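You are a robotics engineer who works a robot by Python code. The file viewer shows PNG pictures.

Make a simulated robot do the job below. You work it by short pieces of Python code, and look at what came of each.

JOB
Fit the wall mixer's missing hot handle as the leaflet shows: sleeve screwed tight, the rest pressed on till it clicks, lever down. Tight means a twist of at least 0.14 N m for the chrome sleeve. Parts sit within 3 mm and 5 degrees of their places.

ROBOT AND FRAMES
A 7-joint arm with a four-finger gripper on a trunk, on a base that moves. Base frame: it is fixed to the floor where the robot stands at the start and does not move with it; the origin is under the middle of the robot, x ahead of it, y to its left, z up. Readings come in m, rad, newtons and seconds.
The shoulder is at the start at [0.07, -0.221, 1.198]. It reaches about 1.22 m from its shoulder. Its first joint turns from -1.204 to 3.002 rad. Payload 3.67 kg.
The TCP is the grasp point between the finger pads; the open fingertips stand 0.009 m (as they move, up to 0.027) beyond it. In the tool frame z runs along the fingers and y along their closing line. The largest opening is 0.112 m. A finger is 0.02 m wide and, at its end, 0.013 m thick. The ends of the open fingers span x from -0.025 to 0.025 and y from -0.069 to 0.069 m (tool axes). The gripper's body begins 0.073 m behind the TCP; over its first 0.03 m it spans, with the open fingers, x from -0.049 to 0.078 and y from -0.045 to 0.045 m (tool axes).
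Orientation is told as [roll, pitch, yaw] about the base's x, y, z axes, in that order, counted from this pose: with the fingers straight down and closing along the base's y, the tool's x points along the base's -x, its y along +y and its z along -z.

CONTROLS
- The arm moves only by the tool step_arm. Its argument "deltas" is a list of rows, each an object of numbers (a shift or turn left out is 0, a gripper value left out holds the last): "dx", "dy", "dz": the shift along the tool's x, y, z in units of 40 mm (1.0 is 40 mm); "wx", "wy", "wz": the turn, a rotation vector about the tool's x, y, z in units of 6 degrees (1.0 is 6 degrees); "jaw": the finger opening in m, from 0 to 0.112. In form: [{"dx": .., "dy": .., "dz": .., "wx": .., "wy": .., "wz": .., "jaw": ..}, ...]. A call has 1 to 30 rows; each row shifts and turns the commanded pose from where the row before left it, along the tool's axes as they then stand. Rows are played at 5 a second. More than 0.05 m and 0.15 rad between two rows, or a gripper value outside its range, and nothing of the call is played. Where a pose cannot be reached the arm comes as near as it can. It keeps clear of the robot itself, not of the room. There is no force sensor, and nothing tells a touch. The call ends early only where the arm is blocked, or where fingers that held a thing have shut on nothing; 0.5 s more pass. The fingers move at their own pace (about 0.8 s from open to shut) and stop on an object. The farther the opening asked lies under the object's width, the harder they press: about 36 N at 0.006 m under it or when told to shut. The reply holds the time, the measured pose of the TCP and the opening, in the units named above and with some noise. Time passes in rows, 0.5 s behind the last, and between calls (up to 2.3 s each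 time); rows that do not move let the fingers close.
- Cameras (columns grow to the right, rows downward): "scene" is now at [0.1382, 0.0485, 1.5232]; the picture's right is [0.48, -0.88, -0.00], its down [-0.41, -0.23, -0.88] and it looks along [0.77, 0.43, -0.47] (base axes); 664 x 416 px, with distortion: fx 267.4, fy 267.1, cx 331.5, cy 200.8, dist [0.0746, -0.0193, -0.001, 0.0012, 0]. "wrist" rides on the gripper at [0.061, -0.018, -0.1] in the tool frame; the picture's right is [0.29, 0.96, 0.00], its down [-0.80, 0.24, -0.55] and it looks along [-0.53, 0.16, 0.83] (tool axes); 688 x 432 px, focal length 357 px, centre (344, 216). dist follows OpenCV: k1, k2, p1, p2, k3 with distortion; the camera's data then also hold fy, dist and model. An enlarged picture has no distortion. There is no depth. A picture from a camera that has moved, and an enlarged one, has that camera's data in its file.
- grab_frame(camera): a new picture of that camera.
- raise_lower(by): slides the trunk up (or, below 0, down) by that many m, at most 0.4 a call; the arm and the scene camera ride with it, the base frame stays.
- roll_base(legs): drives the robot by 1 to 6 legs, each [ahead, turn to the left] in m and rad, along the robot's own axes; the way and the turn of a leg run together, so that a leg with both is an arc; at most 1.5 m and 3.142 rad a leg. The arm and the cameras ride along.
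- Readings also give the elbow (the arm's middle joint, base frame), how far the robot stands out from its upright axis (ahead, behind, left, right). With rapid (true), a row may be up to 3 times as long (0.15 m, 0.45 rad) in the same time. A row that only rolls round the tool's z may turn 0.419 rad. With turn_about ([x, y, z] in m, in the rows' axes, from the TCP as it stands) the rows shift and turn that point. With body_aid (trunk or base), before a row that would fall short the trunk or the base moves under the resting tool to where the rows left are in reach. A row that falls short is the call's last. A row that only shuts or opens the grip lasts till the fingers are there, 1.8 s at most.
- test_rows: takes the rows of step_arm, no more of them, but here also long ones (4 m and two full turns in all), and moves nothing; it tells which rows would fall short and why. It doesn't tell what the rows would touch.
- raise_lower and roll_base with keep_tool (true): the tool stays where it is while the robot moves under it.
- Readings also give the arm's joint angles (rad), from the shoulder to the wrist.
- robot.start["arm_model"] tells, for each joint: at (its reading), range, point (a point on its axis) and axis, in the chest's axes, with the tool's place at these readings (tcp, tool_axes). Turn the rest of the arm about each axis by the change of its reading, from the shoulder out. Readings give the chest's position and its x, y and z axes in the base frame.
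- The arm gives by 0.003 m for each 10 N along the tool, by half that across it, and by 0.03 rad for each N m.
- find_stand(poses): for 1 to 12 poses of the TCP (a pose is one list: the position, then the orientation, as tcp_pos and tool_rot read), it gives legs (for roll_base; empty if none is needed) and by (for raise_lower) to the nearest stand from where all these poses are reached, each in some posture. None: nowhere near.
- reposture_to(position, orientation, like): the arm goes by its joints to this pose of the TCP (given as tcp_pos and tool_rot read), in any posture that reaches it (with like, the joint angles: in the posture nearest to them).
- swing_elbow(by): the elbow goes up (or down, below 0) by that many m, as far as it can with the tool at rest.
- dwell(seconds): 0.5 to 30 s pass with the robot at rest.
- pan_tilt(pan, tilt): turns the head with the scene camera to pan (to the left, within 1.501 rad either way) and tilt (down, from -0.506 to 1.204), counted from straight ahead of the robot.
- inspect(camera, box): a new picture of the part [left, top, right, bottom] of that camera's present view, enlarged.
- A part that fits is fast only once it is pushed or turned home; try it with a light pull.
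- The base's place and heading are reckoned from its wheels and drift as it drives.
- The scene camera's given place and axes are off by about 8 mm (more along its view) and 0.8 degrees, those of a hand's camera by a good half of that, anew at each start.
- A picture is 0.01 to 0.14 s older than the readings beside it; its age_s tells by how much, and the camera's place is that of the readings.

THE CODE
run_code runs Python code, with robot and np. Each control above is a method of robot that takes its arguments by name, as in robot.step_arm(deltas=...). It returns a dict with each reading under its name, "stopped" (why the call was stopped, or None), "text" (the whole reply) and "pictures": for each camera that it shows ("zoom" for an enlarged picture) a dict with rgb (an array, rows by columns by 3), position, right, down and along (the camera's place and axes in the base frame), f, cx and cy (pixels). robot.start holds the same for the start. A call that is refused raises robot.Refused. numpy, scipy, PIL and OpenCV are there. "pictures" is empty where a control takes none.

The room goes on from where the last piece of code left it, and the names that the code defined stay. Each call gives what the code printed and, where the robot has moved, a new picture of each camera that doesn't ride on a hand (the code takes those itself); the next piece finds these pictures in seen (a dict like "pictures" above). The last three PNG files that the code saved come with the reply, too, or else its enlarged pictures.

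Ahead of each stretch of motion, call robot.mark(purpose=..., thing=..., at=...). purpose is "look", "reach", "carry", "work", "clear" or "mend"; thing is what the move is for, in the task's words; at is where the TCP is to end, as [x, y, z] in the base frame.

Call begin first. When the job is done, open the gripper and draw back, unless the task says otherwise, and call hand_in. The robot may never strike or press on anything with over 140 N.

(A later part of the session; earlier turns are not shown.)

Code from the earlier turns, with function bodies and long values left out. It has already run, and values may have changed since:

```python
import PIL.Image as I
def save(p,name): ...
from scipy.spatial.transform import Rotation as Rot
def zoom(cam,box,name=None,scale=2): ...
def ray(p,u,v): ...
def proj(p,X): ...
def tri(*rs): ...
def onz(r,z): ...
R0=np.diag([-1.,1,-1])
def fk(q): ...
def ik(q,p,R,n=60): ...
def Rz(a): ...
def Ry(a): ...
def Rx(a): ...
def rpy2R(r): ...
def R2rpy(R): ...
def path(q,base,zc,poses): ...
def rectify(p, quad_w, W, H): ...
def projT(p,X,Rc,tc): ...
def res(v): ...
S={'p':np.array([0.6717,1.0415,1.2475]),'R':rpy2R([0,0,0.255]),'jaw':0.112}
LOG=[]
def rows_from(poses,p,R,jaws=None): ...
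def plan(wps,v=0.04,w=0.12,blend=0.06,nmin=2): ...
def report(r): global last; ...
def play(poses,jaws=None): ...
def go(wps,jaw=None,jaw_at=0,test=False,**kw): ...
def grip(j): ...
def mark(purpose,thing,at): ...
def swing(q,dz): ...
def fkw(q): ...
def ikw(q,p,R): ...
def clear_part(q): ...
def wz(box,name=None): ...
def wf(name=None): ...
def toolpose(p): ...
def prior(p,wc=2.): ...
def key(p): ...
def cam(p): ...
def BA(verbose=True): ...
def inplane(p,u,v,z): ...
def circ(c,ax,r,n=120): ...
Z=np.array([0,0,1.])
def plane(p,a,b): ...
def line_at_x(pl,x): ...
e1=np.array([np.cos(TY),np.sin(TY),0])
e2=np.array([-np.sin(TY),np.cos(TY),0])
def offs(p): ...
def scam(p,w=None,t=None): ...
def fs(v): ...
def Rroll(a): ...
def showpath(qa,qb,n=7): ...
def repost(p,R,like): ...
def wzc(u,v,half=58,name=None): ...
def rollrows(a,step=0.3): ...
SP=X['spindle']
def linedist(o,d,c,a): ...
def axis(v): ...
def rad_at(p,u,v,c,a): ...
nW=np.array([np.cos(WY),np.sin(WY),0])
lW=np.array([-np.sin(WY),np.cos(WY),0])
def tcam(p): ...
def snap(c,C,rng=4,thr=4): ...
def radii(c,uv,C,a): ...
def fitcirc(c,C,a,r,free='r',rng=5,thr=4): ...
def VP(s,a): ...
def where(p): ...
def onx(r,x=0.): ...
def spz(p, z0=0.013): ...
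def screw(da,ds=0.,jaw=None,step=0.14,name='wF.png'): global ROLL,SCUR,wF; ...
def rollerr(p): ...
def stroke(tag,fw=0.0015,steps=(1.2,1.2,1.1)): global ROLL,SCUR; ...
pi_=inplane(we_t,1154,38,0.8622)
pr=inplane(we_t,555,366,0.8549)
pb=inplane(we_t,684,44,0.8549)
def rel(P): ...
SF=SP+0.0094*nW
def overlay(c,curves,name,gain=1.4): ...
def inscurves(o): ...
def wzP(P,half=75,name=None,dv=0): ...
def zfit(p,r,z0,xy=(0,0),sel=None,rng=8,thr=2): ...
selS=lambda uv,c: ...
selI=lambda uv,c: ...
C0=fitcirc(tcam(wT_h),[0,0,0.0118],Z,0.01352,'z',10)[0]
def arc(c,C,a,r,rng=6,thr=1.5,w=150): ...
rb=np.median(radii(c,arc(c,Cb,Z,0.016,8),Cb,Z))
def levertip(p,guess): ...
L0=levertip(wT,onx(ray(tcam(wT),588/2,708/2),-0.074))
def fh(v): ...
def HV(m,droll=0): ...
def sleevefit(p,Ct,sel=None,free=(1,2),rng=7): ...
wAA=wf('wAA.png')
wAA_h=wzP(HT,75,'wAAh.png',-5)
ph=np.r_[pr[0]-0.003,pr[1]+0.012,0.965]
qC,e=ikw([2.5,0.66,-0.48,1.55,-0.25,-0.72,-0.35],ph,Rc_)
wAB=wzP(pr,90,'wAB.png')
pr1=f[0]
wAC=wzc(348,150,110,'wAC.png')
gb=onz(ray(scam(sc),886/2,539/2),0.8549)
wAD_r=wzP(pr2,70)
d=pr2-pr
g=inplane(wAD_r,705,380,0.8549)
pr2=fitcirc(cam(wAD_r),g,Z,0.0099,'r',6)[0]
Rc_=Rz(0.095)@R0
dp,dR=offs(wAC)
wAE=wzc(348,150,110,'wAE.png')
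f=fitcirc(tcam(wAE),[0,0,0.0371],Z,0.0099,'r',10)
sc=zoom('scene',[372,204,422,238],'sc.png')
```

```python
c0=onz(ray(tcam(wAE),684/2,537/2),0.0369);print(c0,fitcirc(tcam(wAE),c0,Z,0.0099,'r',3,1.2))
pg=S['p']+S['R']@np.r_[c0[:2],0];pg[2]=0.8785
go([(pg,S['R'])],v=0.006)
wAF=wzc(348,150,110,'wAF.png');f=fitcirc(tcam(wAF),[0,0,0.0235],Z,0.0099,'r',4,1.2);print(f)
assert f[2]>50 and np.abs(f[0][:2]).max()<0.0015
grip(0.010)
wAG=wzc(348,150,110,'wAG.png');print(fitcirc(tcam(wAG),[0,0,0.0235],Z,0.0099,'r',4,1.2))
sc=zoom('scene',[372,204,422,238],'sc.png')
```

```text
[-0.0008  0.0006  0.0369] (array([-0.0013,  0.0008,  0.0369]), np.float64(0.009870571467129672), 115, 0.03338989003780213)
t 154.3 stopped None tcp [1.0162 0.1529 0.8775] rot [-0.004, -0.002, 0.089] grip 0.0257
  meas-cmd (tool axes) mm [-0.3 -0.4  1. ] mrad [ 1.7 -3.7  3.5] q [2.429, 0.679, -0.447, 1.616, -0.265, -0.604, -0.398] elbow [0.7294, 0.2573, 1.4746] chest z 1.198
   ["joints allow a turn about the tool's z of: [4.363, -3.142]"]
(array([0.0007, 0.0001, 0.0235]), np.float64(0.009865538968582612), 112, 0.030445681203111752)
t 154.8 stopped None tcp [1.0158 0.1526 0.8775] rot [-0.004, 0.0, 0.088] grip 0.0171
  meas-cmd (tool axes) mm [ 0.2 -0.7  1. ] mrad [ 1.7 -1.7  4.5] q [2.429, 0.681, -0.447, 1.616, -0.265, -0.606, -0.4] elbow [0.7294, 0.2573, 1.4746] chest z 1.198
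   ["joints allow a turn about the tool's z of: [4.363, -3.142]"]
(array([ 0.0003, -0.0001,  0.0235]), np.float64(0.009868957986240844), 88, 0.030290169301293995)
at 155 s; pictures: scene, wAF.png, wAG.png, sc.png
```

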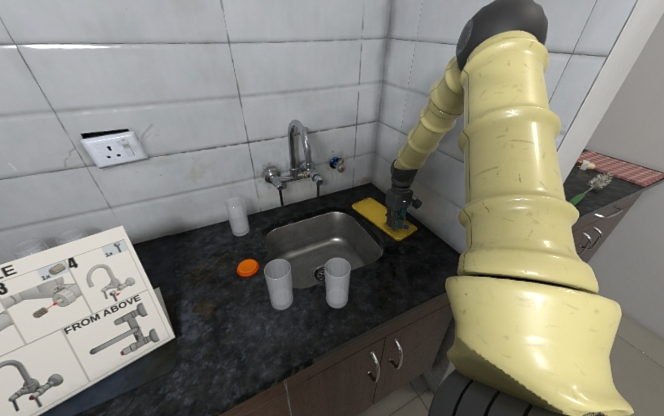

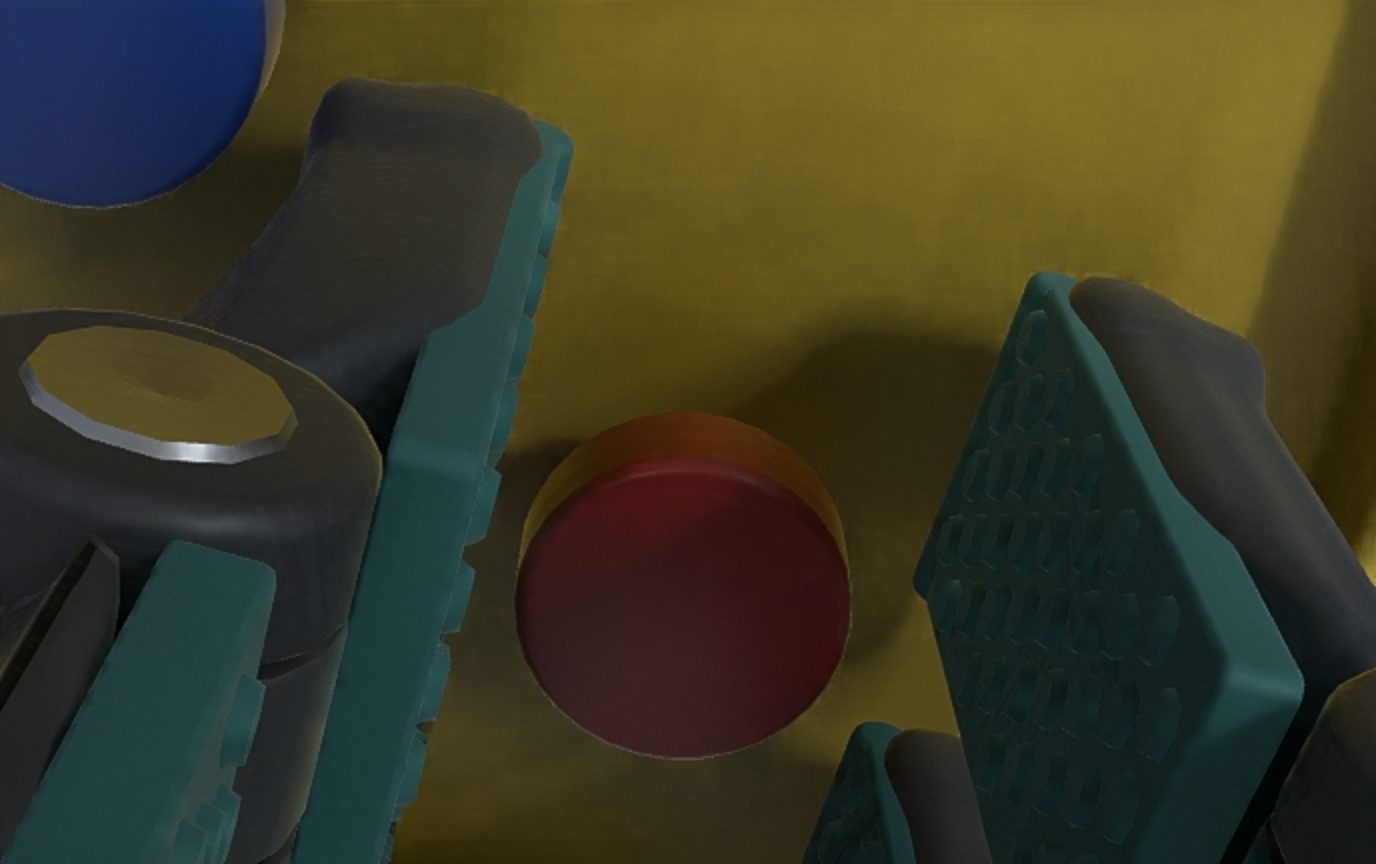

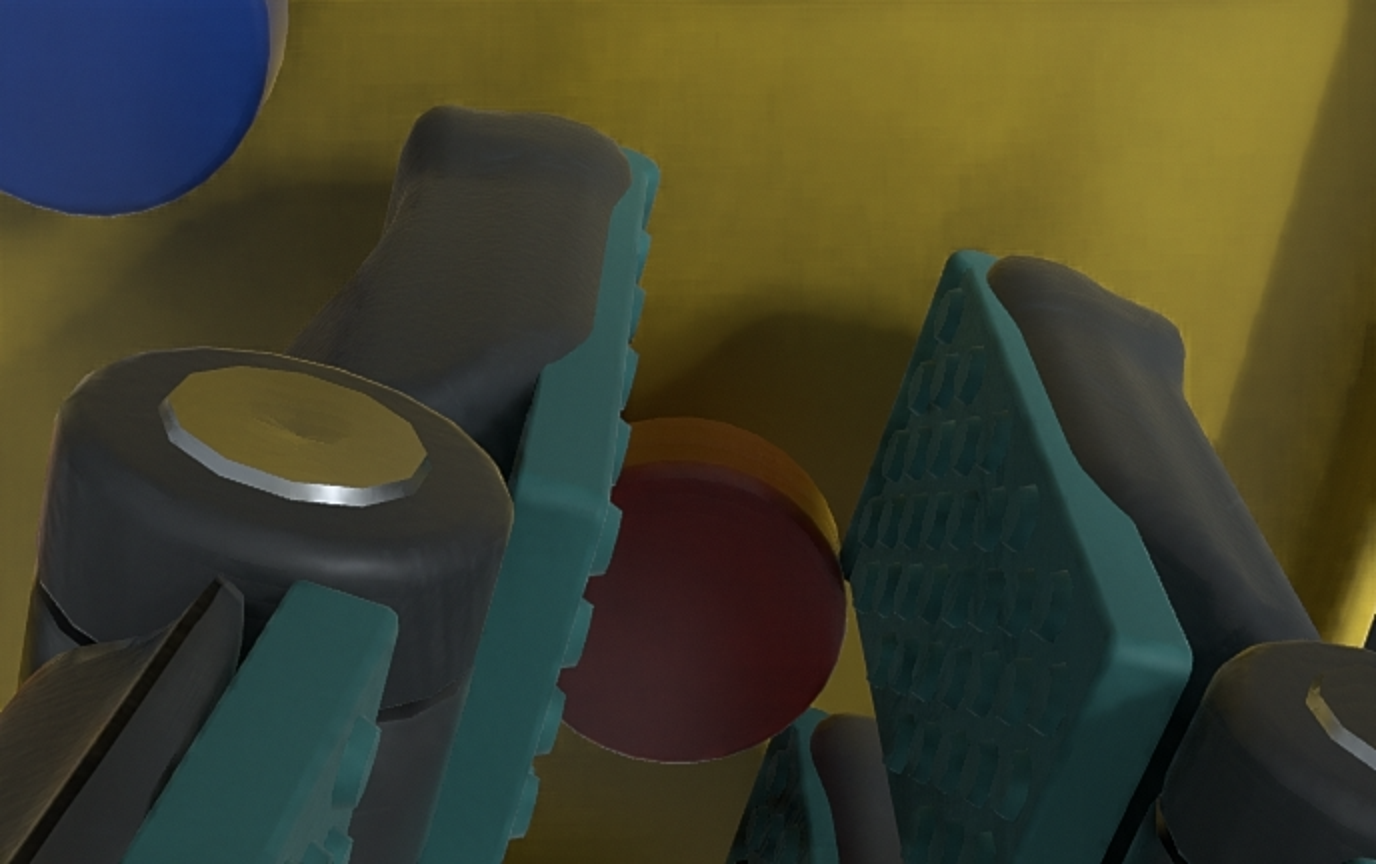

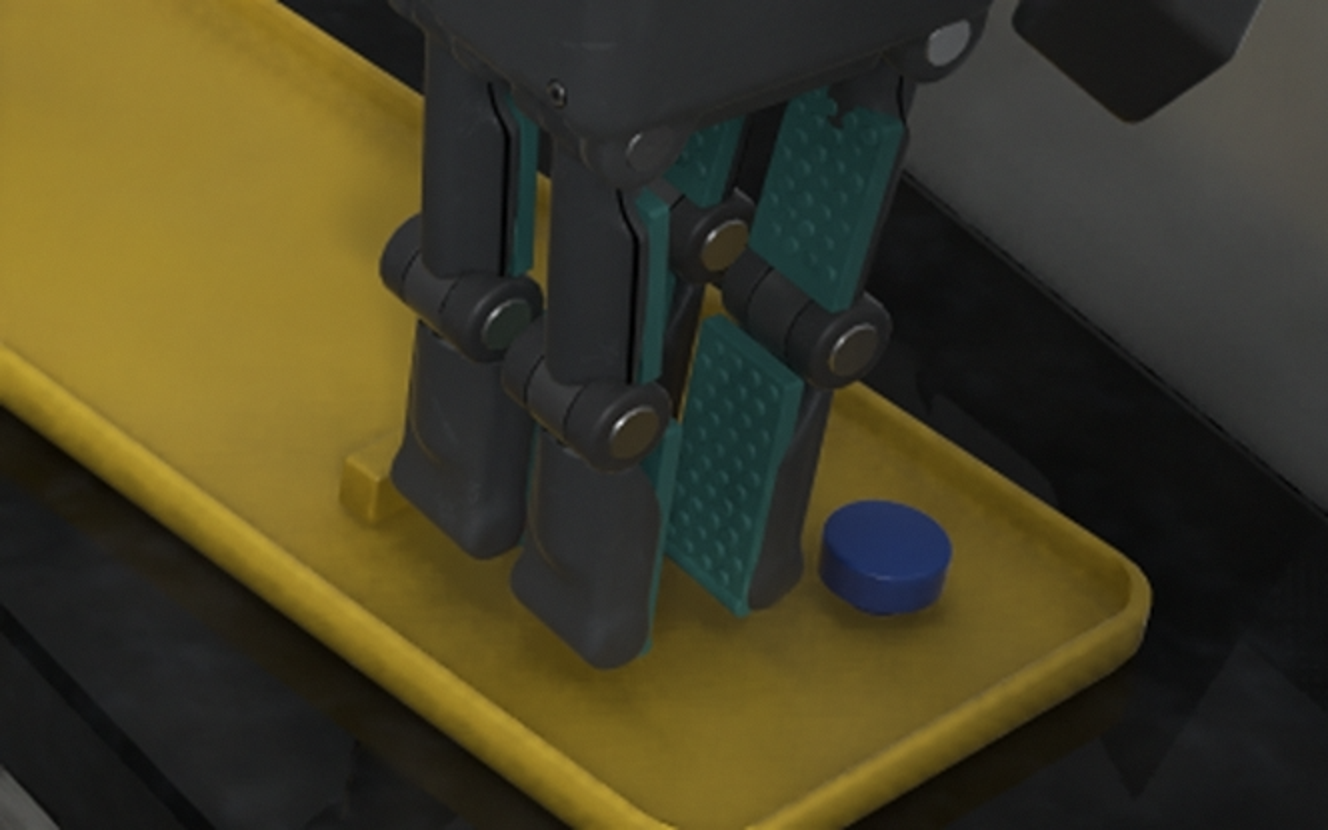

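```python
mark('carry','red cap',SP-0.05*nW)
go([(S['p']+[0,0,0.035],S['R']),(S['p']+[0.0,0.02,0.10],S['R'])],v=0.03,blend=0.1)
wAH=wzc(348,150,110);f=fitcirc(tcam(wAH),[0,0,0.0235],Z,0.0099,'r',4,1.2);print(f)
assert f[2]>50 and np.abs(f[0][:2]).max()<0.001
ROLL=-0.2;ADJ=np.zeros(3)
pA4=SP-0.125*nW-0.008*lW
qA4,e=ikw([2.33,0.56,-0.29,2.08,-0.43,1.42,-0.22],pA4,Rroll(ROLL))
repost(pA4,Rroll(ROLL),qA4)
HT=SP-0.0205*nW
wAI=wzc(348,150,110,'wAI.png');where(wAI);wAI_h=wzP(HT,75,'wAIh.png',-5)
print(fitcirc(tcam(wAI),[0,0,0.0235],Z,0.0099,'r',4,1.2))
sc=zoom('scene',[295,160,360,205],'sc.png')
```

```text
t 156.4 stopped None tcp [1.0154 0.1733 0.9779] rot [0.0, 0.005, 0.089] grip 0.0171
  meas-cmd (tool axes) mm [0.5 0.  0.6] mrad [-2.3  3.3  3.5] q [2.58, 0.588, -0.497, 1.66, -0.246, -0.723, -0.387] elbow [0.6934, 0.2837, 1.5389] chest z 1.198
   ["joints allow a turn about the tool's z of: [4.363, -3.142]"]
(array([ 0.0003, -0.0001,  0.0235]), np.float64(0.009940473722814858), 89, 0.040615757996324484)
t 160.5 stopped None tcp [1.1032 0.3678 1.0009] rot [-1.581, -1.373, 1.641] grip 0.0171
  meas-cmd (tool axes) mm [ 0.2 -0.3 -0.4] mrad [ 2.2 -1.6  2.2] q [2.314, 0.536, -0.3, 2.08, -0.408, 1.422, -0.255] elbow [0.7793, 0.335, 1.471] chest z 1.1978
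s,left,up mm [array([-125.4,   -8.3,   -0.1]), array([-124.7,   -7.7,   -0.2])] cmd s -124.6 rot err [ 0.7 -1.7  1.7]
(array([ 0.0003, -0.0001,  0.0235]), np.float64(0.009928873684138646), 84, 0.029395759502844933)
at 161 s; pictures: scene, wAI.png, wAIh.png, sc.png
```

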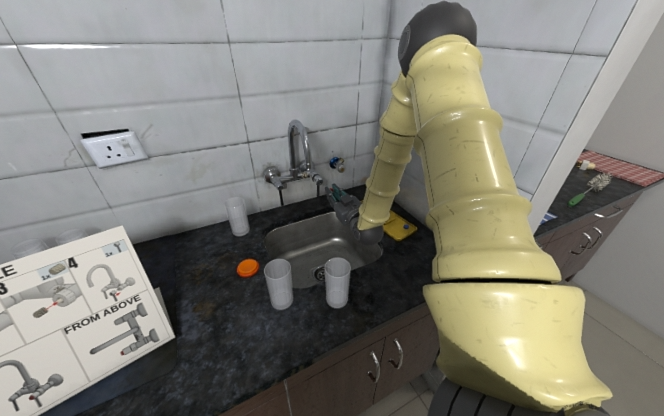

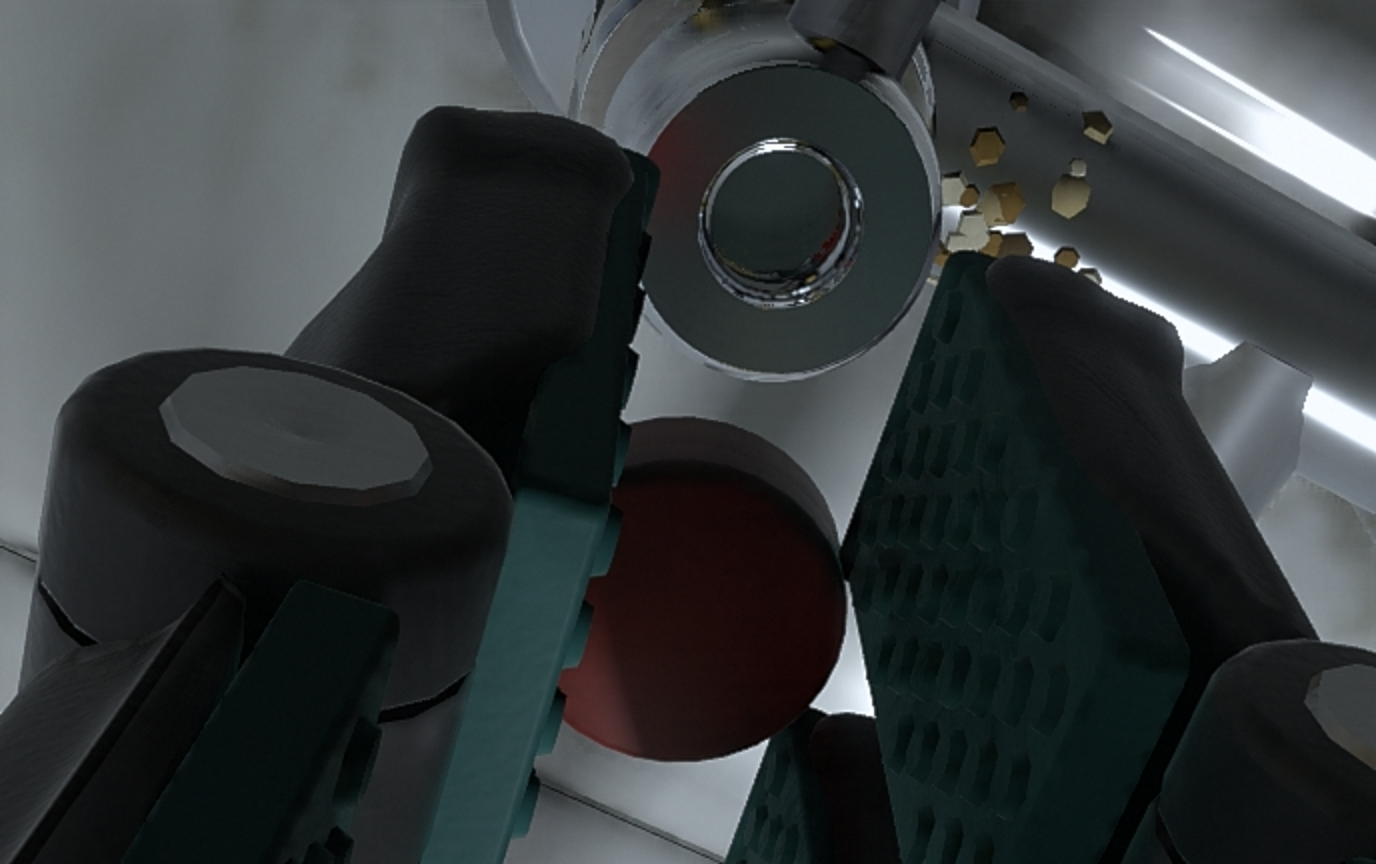

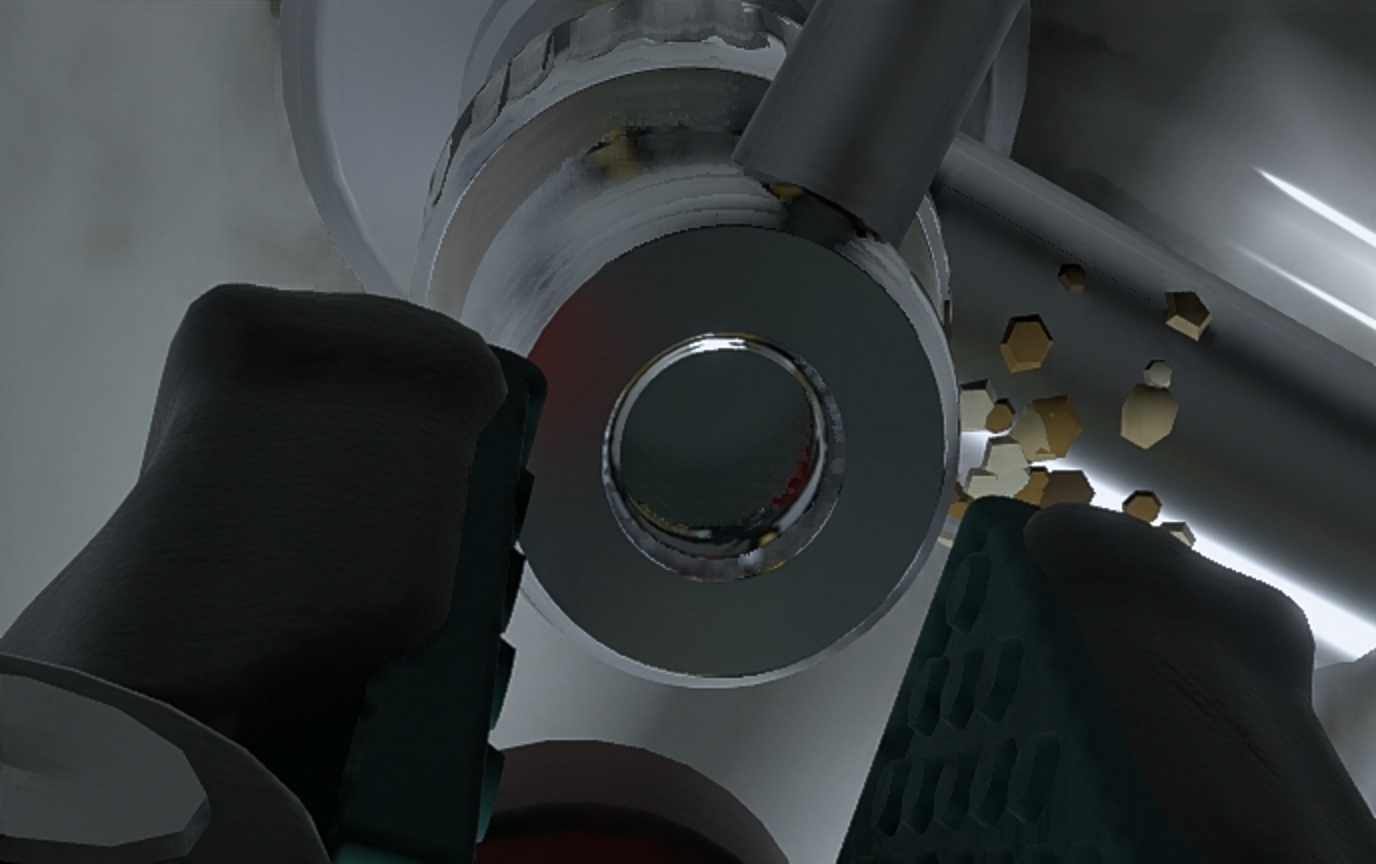

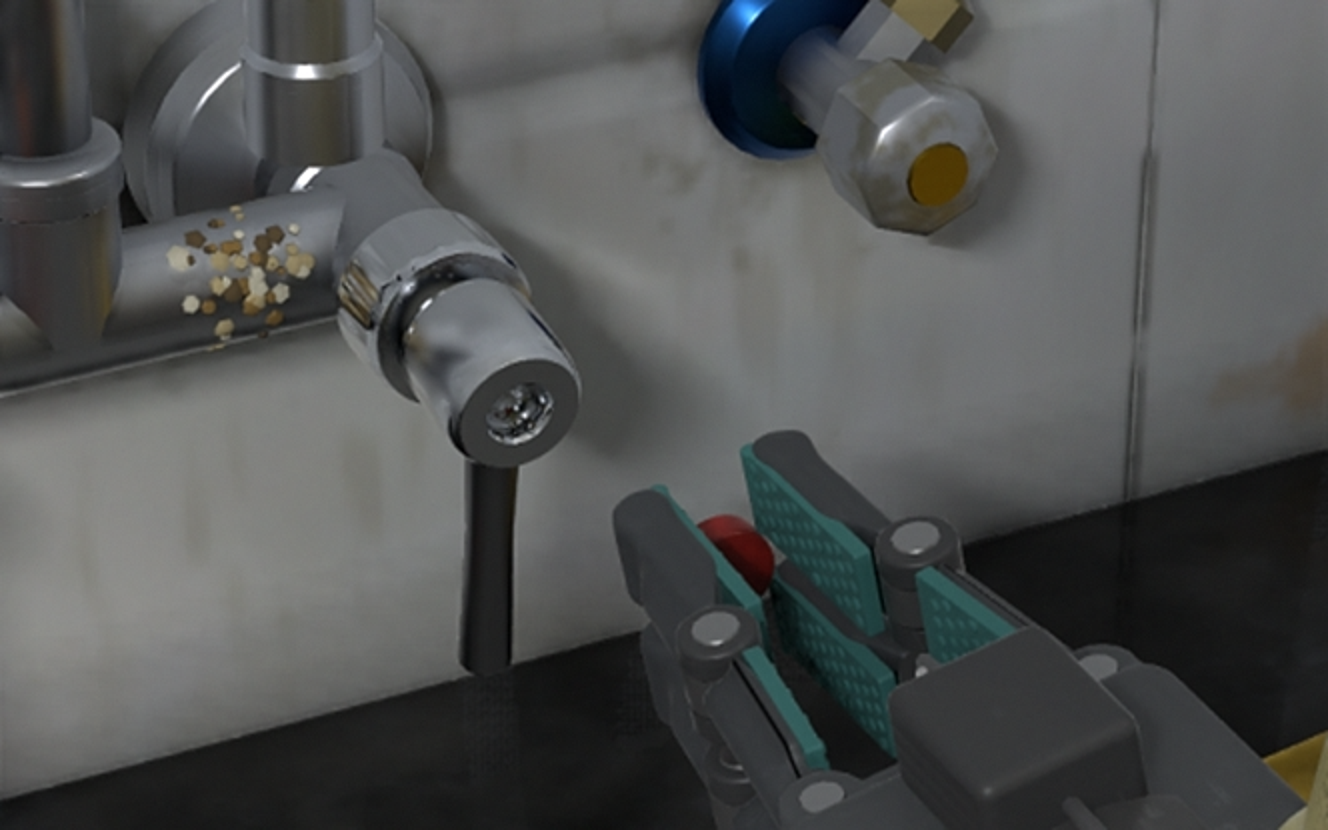

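```python
o,d=ray(cam(wAI_h),724/2,456/2);g=o+d*((HT-o)@nW)/(d@nW);print(rel(g))
for fr in 'rz':
    f=fitcirc(cam(wAI_h),g,nW,0.01352,fr,4);print(fr,rel(f[0]),f[1:])
print('two views',rel(tri(ray(cam(wAI_h),724/2,456/2),ray(cam(wAA_h),666/2,526/2))[0]))
DP,DR=offs(wAI)
c_=fitcirc(cam(wAI_h),g,nW,0.01352,'r',4)[0]
ADJ=np.clip(c_-HT,-0.0012,0.0012)*0.7-Rroll(ROLL)@[0.0002,-0.0001,0];print(ADJ)
go([VP(-0.08,ROLL),VP(-0.060,ROLL)],v=0.015,blend=0.1)
wAJ=wzc(348,150,110);where(wAJ)
overlay(tcam(wAJ),[circ([0.0002,-0.0001,0.0395],Z,0.01352),circ([0.0002,-0.0001,0.0694],Z,0.0179)],'o.png',1.8);
sc=zoom('scene',[297,164,347,196],'sc.png')
```

```text
[-20.5    1.08  -2.04]
r [-20.5    0.93  -1.84] (np.float64(0.013798292011736544), 88, 0.08999583091378205)
z [-24.55   0.18  -2.92] (0.01352, 88, 0.08307459948313743)
two views [-22.61   0.63  -2.57]
[-0.      0.0008 -0.0007]
t 162.4 stopped None tcp [1.1666 0.3802 0.9994] rot [-1.572, -1.374, 1.635] grip 0.0171
  meas-cmd (tool axes) mm [ 1.1 -0.4 -1.3] mrad [-0.2 -2.1  4.9] q [2.262, 0.508, -0.236, 1.943, -0.361, 1.319, -0.234] elbow [0.7937, 0.3552, 1.4578] chest z 1.1978
   ["joints allow a turn about the tool's z of: [4.189, -3.491]"]
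s,left,up mm [array([-61.3,   0.1,  -1.6]), array([-60. ,   0.2,   0.6])] cmd s -60.0 rot err [ 0.3 -1.9  4.6]
at 162 s; pictures: scene, o.png, sc.png
```

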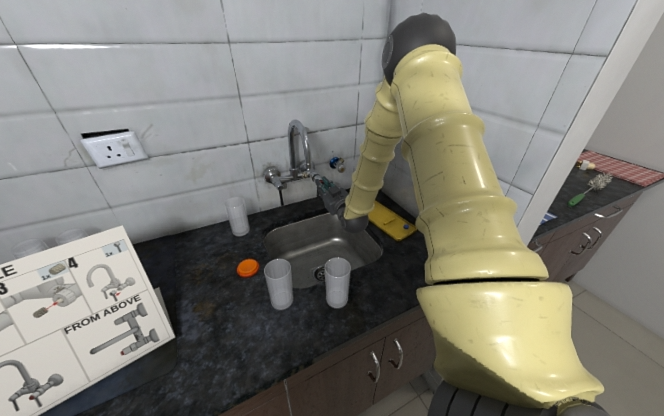

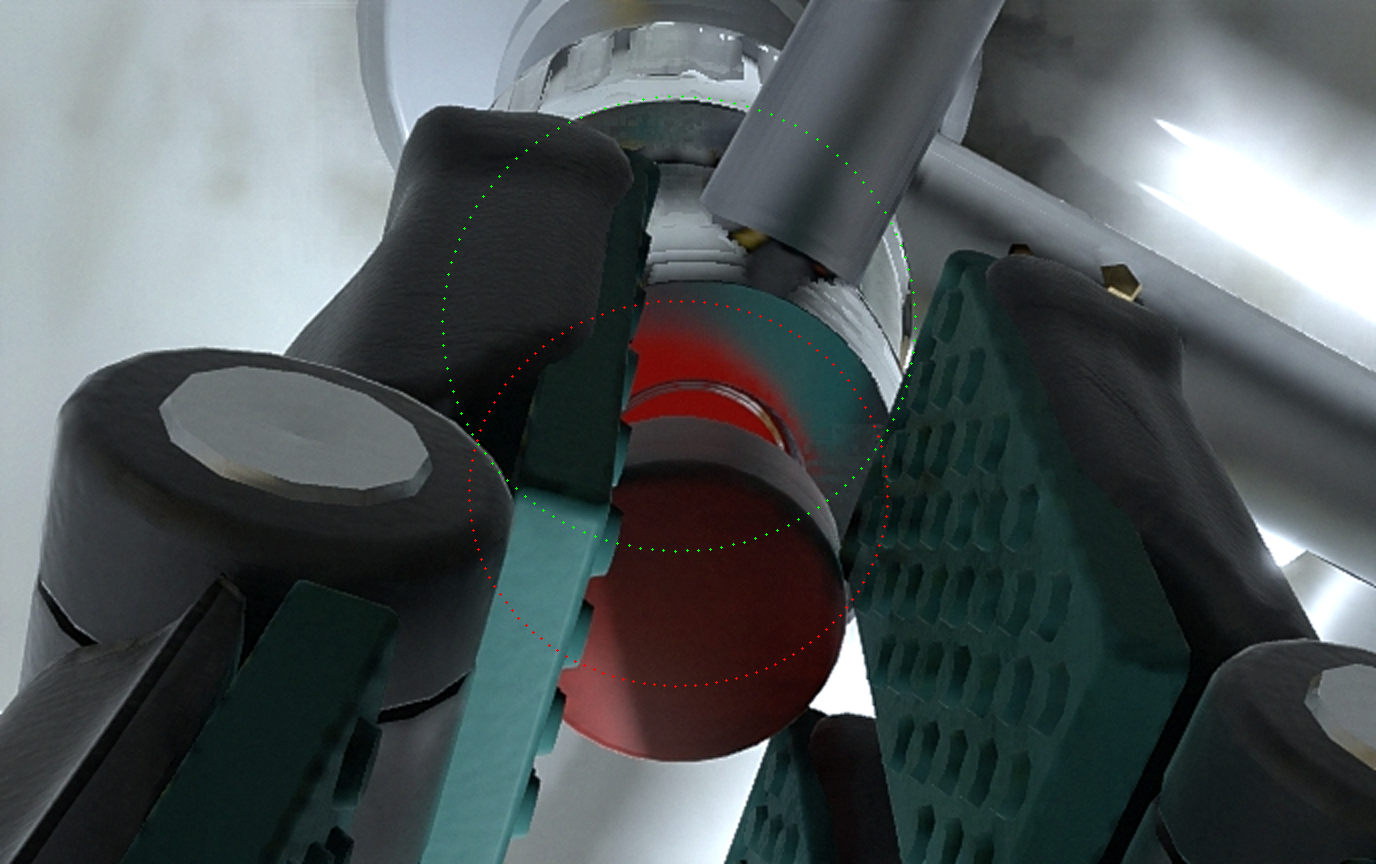

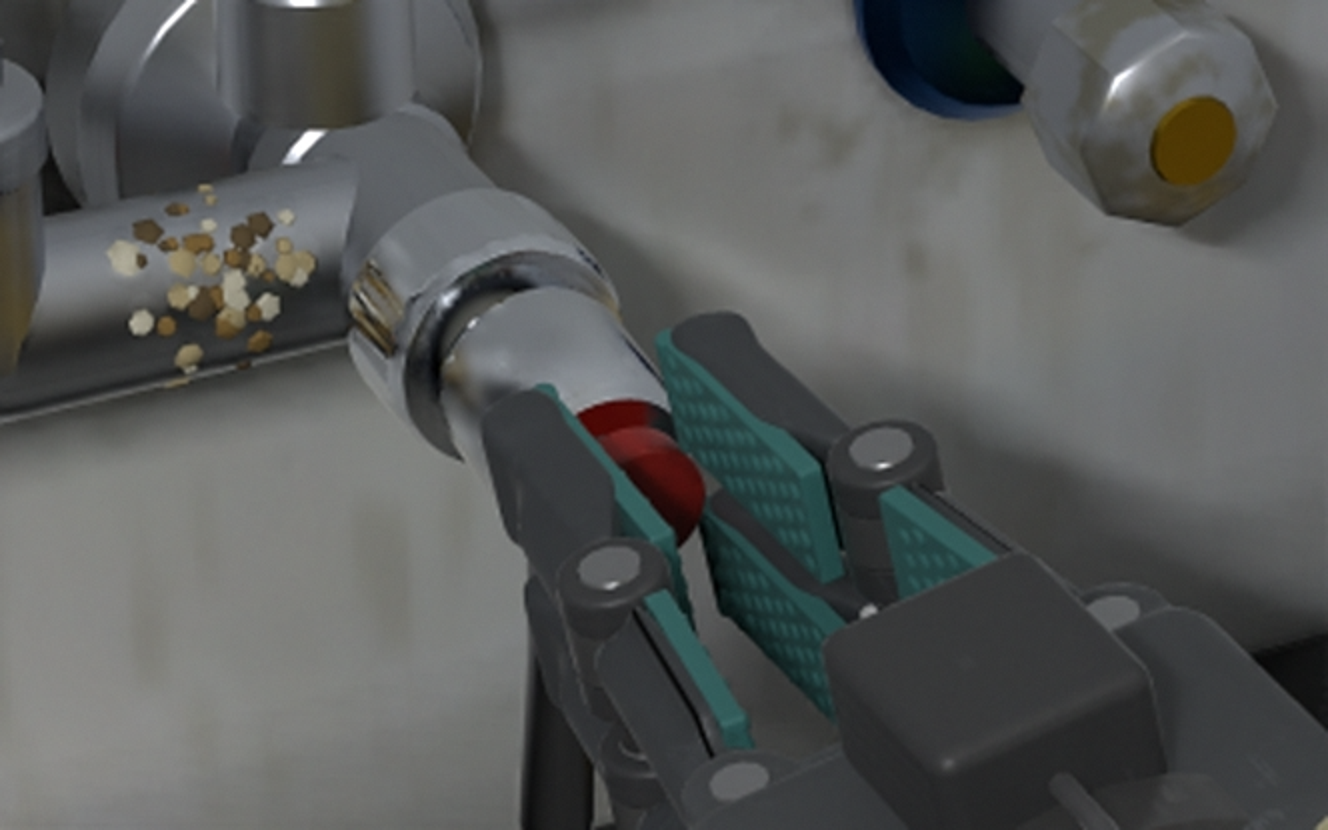

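```python
def hubcurves(top,R):
    a=R[:,2];return [circ(top,a,0.01352),circ(top+0.0275*a,a,rb),circ(top+R@(L0-C0),R[:,0],0.0056,30)]
Rid=Rroll(-np.pi)
obsH=[(wAI_h,'top',724,456),(wAA_h,'top',666,526),(wAA,'tip',637,402)]
wAK=wf('wAK.png')
sch=zoom('scene',[296,168,346,202])
im=overlay(cam(wAA),hubcurves(HT,Rid)+[circ(SF,nW,0.0179)],None)
I.fromarray(im[60:460,520:900]).resize((1140,1200),I.BICUBIC).save('o1.png')
overlay(cam(wAA_h),hubcurves(HT,Rid)+[circ(SF,nW,0.0179)],'o2.png');
o,d=ray(cam(wAA),637/2,402/2)
for dz in(-0.074,-0.0765):print('lever tip',rel(onz((o,d),SP[2]+dz)))
print('ideal',rel(HT+Rid@(L0-C0)))
print([ (l[2]['t'],l[2]['grip_width']) for l in LOG if 140<l[2]['t']<146])
```

```text
lever tip [ -4.66   1.21 -74.  ]
lever tip [ -0.62   0.88 -76.5 ]
ideal [ -8.66   0.2  -74.1 ]
[(140.6, 0.0287), (141.8, 0.0287), (143.2, 0.0287), (145.1, 0.0421)]
at 162 s; pictures: wAK.png, o1.png, o2.png
```

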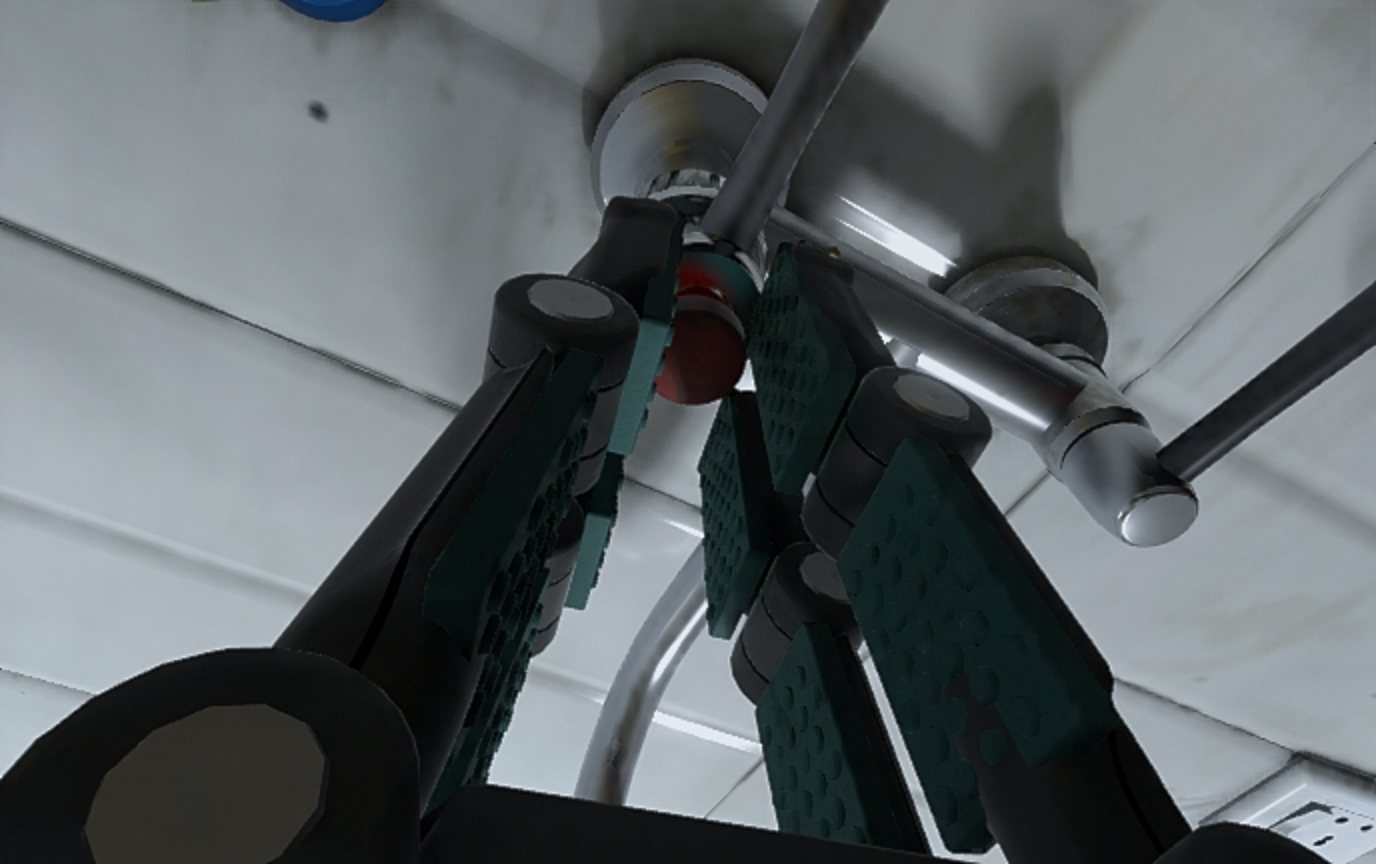

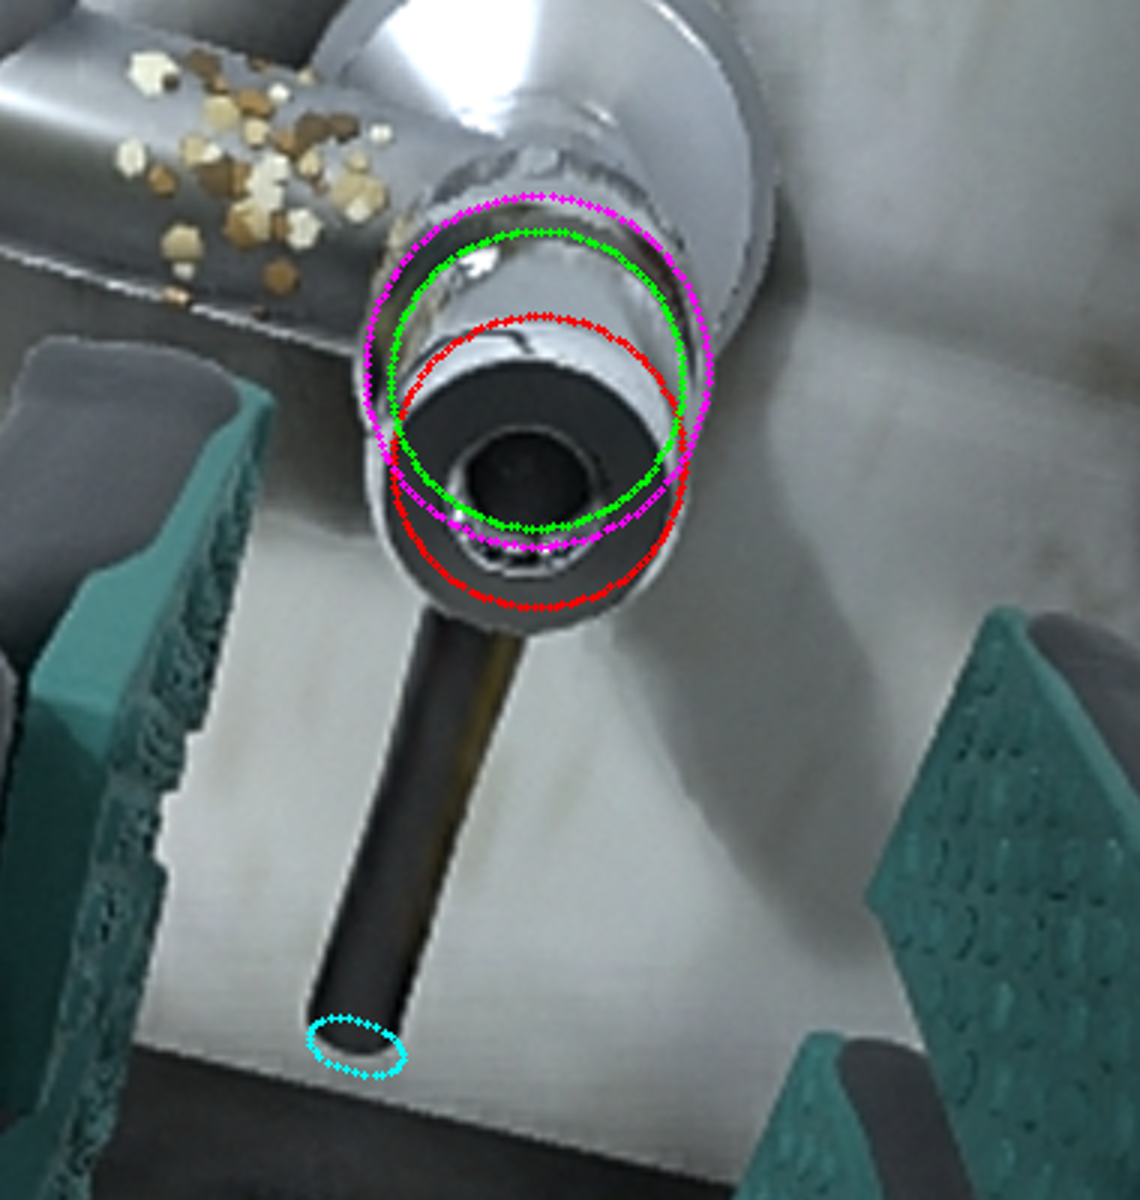

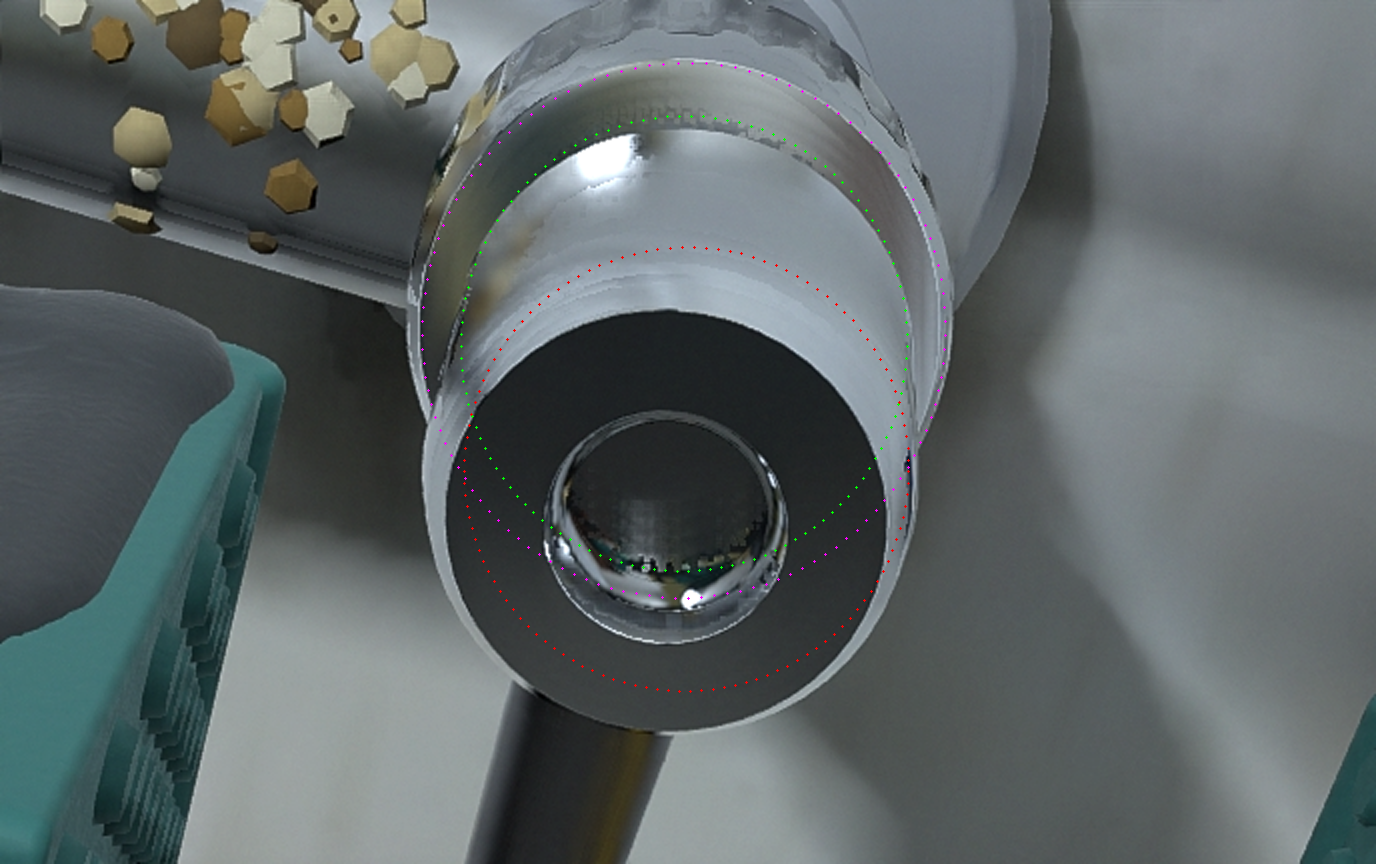

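```python
pcap=pg.copy();Rcap=wAG['cmd'][1].copy()
mark('mend','red cap',pcap)
go([(pA4,S['R'])],v=0.03)
pup=pcap+[0,0.015,0.095]
qU,e=ikw([2.58,0.6,-0.5,1.66,-0.25,-0.72,-0.39],pup,Rcap)
repost(pup,Rcap,qU)
go([(pcap+[0,0,0.035],Rcap),(pcap+[0,0,0.0002],Rcap)],v=0.018,blend=0.08)
wAL=wzc(348,150,110,'wAL.png');print(fitcirc(tcam(wAL),[0,0,0.0235],Z,0.0099,'r',4,1.2))
```

```text
t 163.7 stopped None tcp [1.1033 0.3677 1.0011] rot [-1.577, -1.374, 1.638] grip 0.0171
  meas-cmd (tool axes) mm [-0.  -0.4 -0.3] mrad [ 1.8 -2.7  4.9] q [2.313, 0.531, -0.304, 2.08, -0.407, 1.422, -0.25] elbow [0.7771, 0.339, 1.4733] chest z 1.1978
   ["joints allow a turn about the tool's z of: [4.189, -3.491]"]
t 168.0 stopped None tcp [1.0159 0.1685 0.9738] rot [-0.005, 0.003, 0.095] grip 0.0171
  meas-cmd (tool axes) mm [-0.   0.2 -0.3] mrad [ 2.7  1.3 -2.5] q [2.58, 0.606, -0.494, 1.656, -0.271, -0.717, -0.38] elbow [0.6883, 0.2768, 1.5312] chest z 1.1983
t 169.8 stopped None tcp [1.0164 0.1516 0.8785] rot [-0.003, 0.003, 0.095] grip 0.0171
  meas-cmd (tool axes) mm [-0.3 -1.8  0.2] mrad [ 0.7  1.3 -2.5] q [2.429, 0.684, -0.443, 1.614, -0.278, -0.611, -0.394] elbow [0.7328, 0.2551, 1.4756] chest z 1.1983
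   ["joints allow a turn about the tool's z of: [4.363, -3.142]"]
(array([ 0.0003, -0.0001,  0.0235]), np.float64(0.009861182502697621), 84, 0.029488660503719684)
at 170 s; pictures: scene, wAL.png
```

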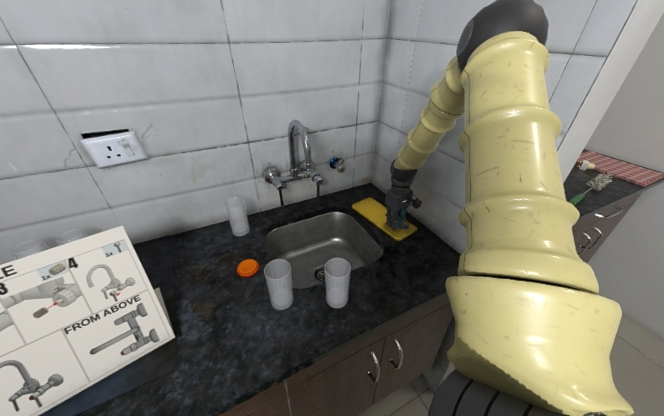

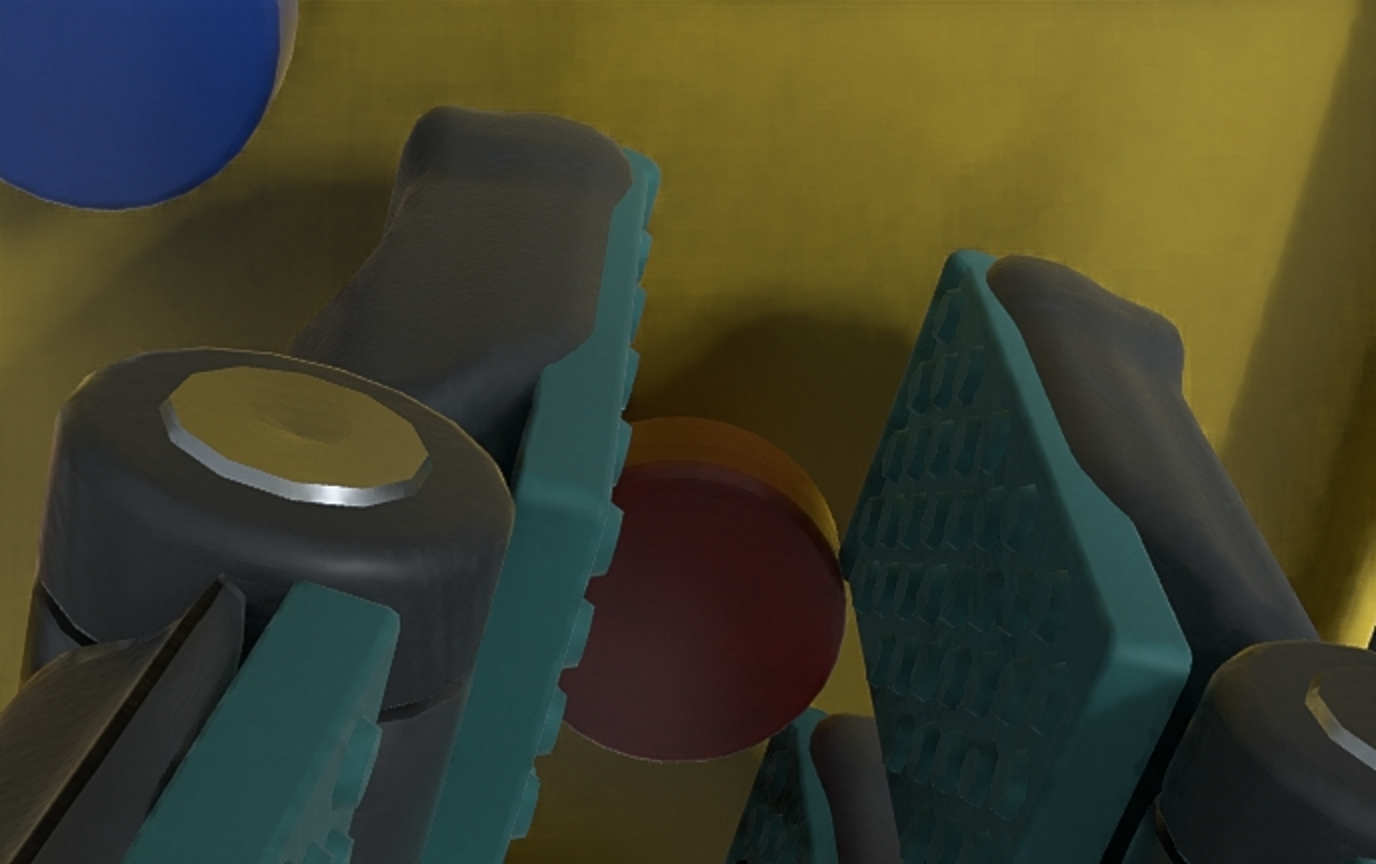

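```python
grip(0.025)
wAM=wzc(348,150,110);print(fitcirc(tcam(wAM),[0,0,0.0235],Z,0.0099,'r',4,1.2))
mark('mend','lever handle',SP-0.035*nW-0.004*Z)
go([(S['p']+[0,0,0.035],S['R']),(S['p']+[0.0,0.02,0.10],S['R'])],v=0.03,blend=0.1,jaw=0.046,jaw_at=0.6)
wAN=wzP(pr2,90);f=fitcirc(cam(wAN),pr2,Z,0.0099,'r',8,2);print(f)
TILT=0.135
Rtl=Rot.from_rotvec(-TILT*lW).as_matrix()@Rroll(0)
top=SP-0.0226*nW+0.0008*lW-0.0026*Z
pA5=top-0.085*Rtl[:,2];print(Rtl[:,2],pA5)
qA5,e=ikw([2.3,0.56,-0.29,2.05,-0.43,1.5,-0.05],pA5,Rtl);print(qA5,fkw(qA5)[2][5])
repost(pA5,Rtl,qA5)
wAO=wf('wAO.png');wAO_h=wzP(top,85,'wAOh.png',-10)
sch=zoom('scene',[296,168,346,202],'sc.png')
```

```text
t 170.4 stopped None tcp [1.0156 0.1532 0.8776] rot [-0.003, 0.003, 0.095] grip 0.0254
  meas-cmd (tool axes) mm [ 0.3 -0.1  1.1] mrad [ 0.7  1.3 -2.5] q [2.429, 0.682, -0.443, 1.614, -0.278, -0.609, -0.394] elbow [0.7303, 0.2572, 1.4754] chest z 1.1983
   ["joints allow a turn about the tool's z of: [4.363, -3.142]"]
(array([ 0.0002, -0.0005,  0.0235]), np.float64(0.009571757618843485), 83, 0.06297954807665644)
t 172.1 stopped None tcp [1.0164 0.1728 0.9792] rot [-0.003, 0.001, 0.095] grip 0.0463
  meas-cmd (tool axes) mm [-0.5 -0.6 -0.5] mrad [ 0.7 -0.7 -2.5] q [2.583, 0.592, -0.496, 1.662, -0.258, -0.721, -0.384] elbow [0.6877, 0.2804, 1.5404] chest z 1.1983
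   ["joints allow a turn about the tool's z of: [4.363, -3.142]"]
(array([1.0158, 0.153 , 0.8549]), np.float64(0.009873481015604901), 105, 0.025200226647002777)
[0.989  0.0614 0.1346] [1.1211 0.378  0.987 ]
[ 2.2034  0.5636 -0.2195  1.9989 -0.4061  1.5615 -0.0832] [0.9021 0.3645 0.9571]
t 176.5 stopped None tcp [1.1225 0.3776 0.9879] rot [-3.123, -1.438, -3.101] grip 0.0463
  meas-cmd (tool axes) mm [-0.8 -0.5  1.4] mrad [ 2.6  2.2 -2.8] q [2.204, 0.559, -0.222, 2.004, -0.4, 1.566, -0.084] elbow [0.8026, 0.3344, 1.4275] chest z 1.1993
at 177 s; pictures: scene, wAO.png, wAOh.png, sc.png
```

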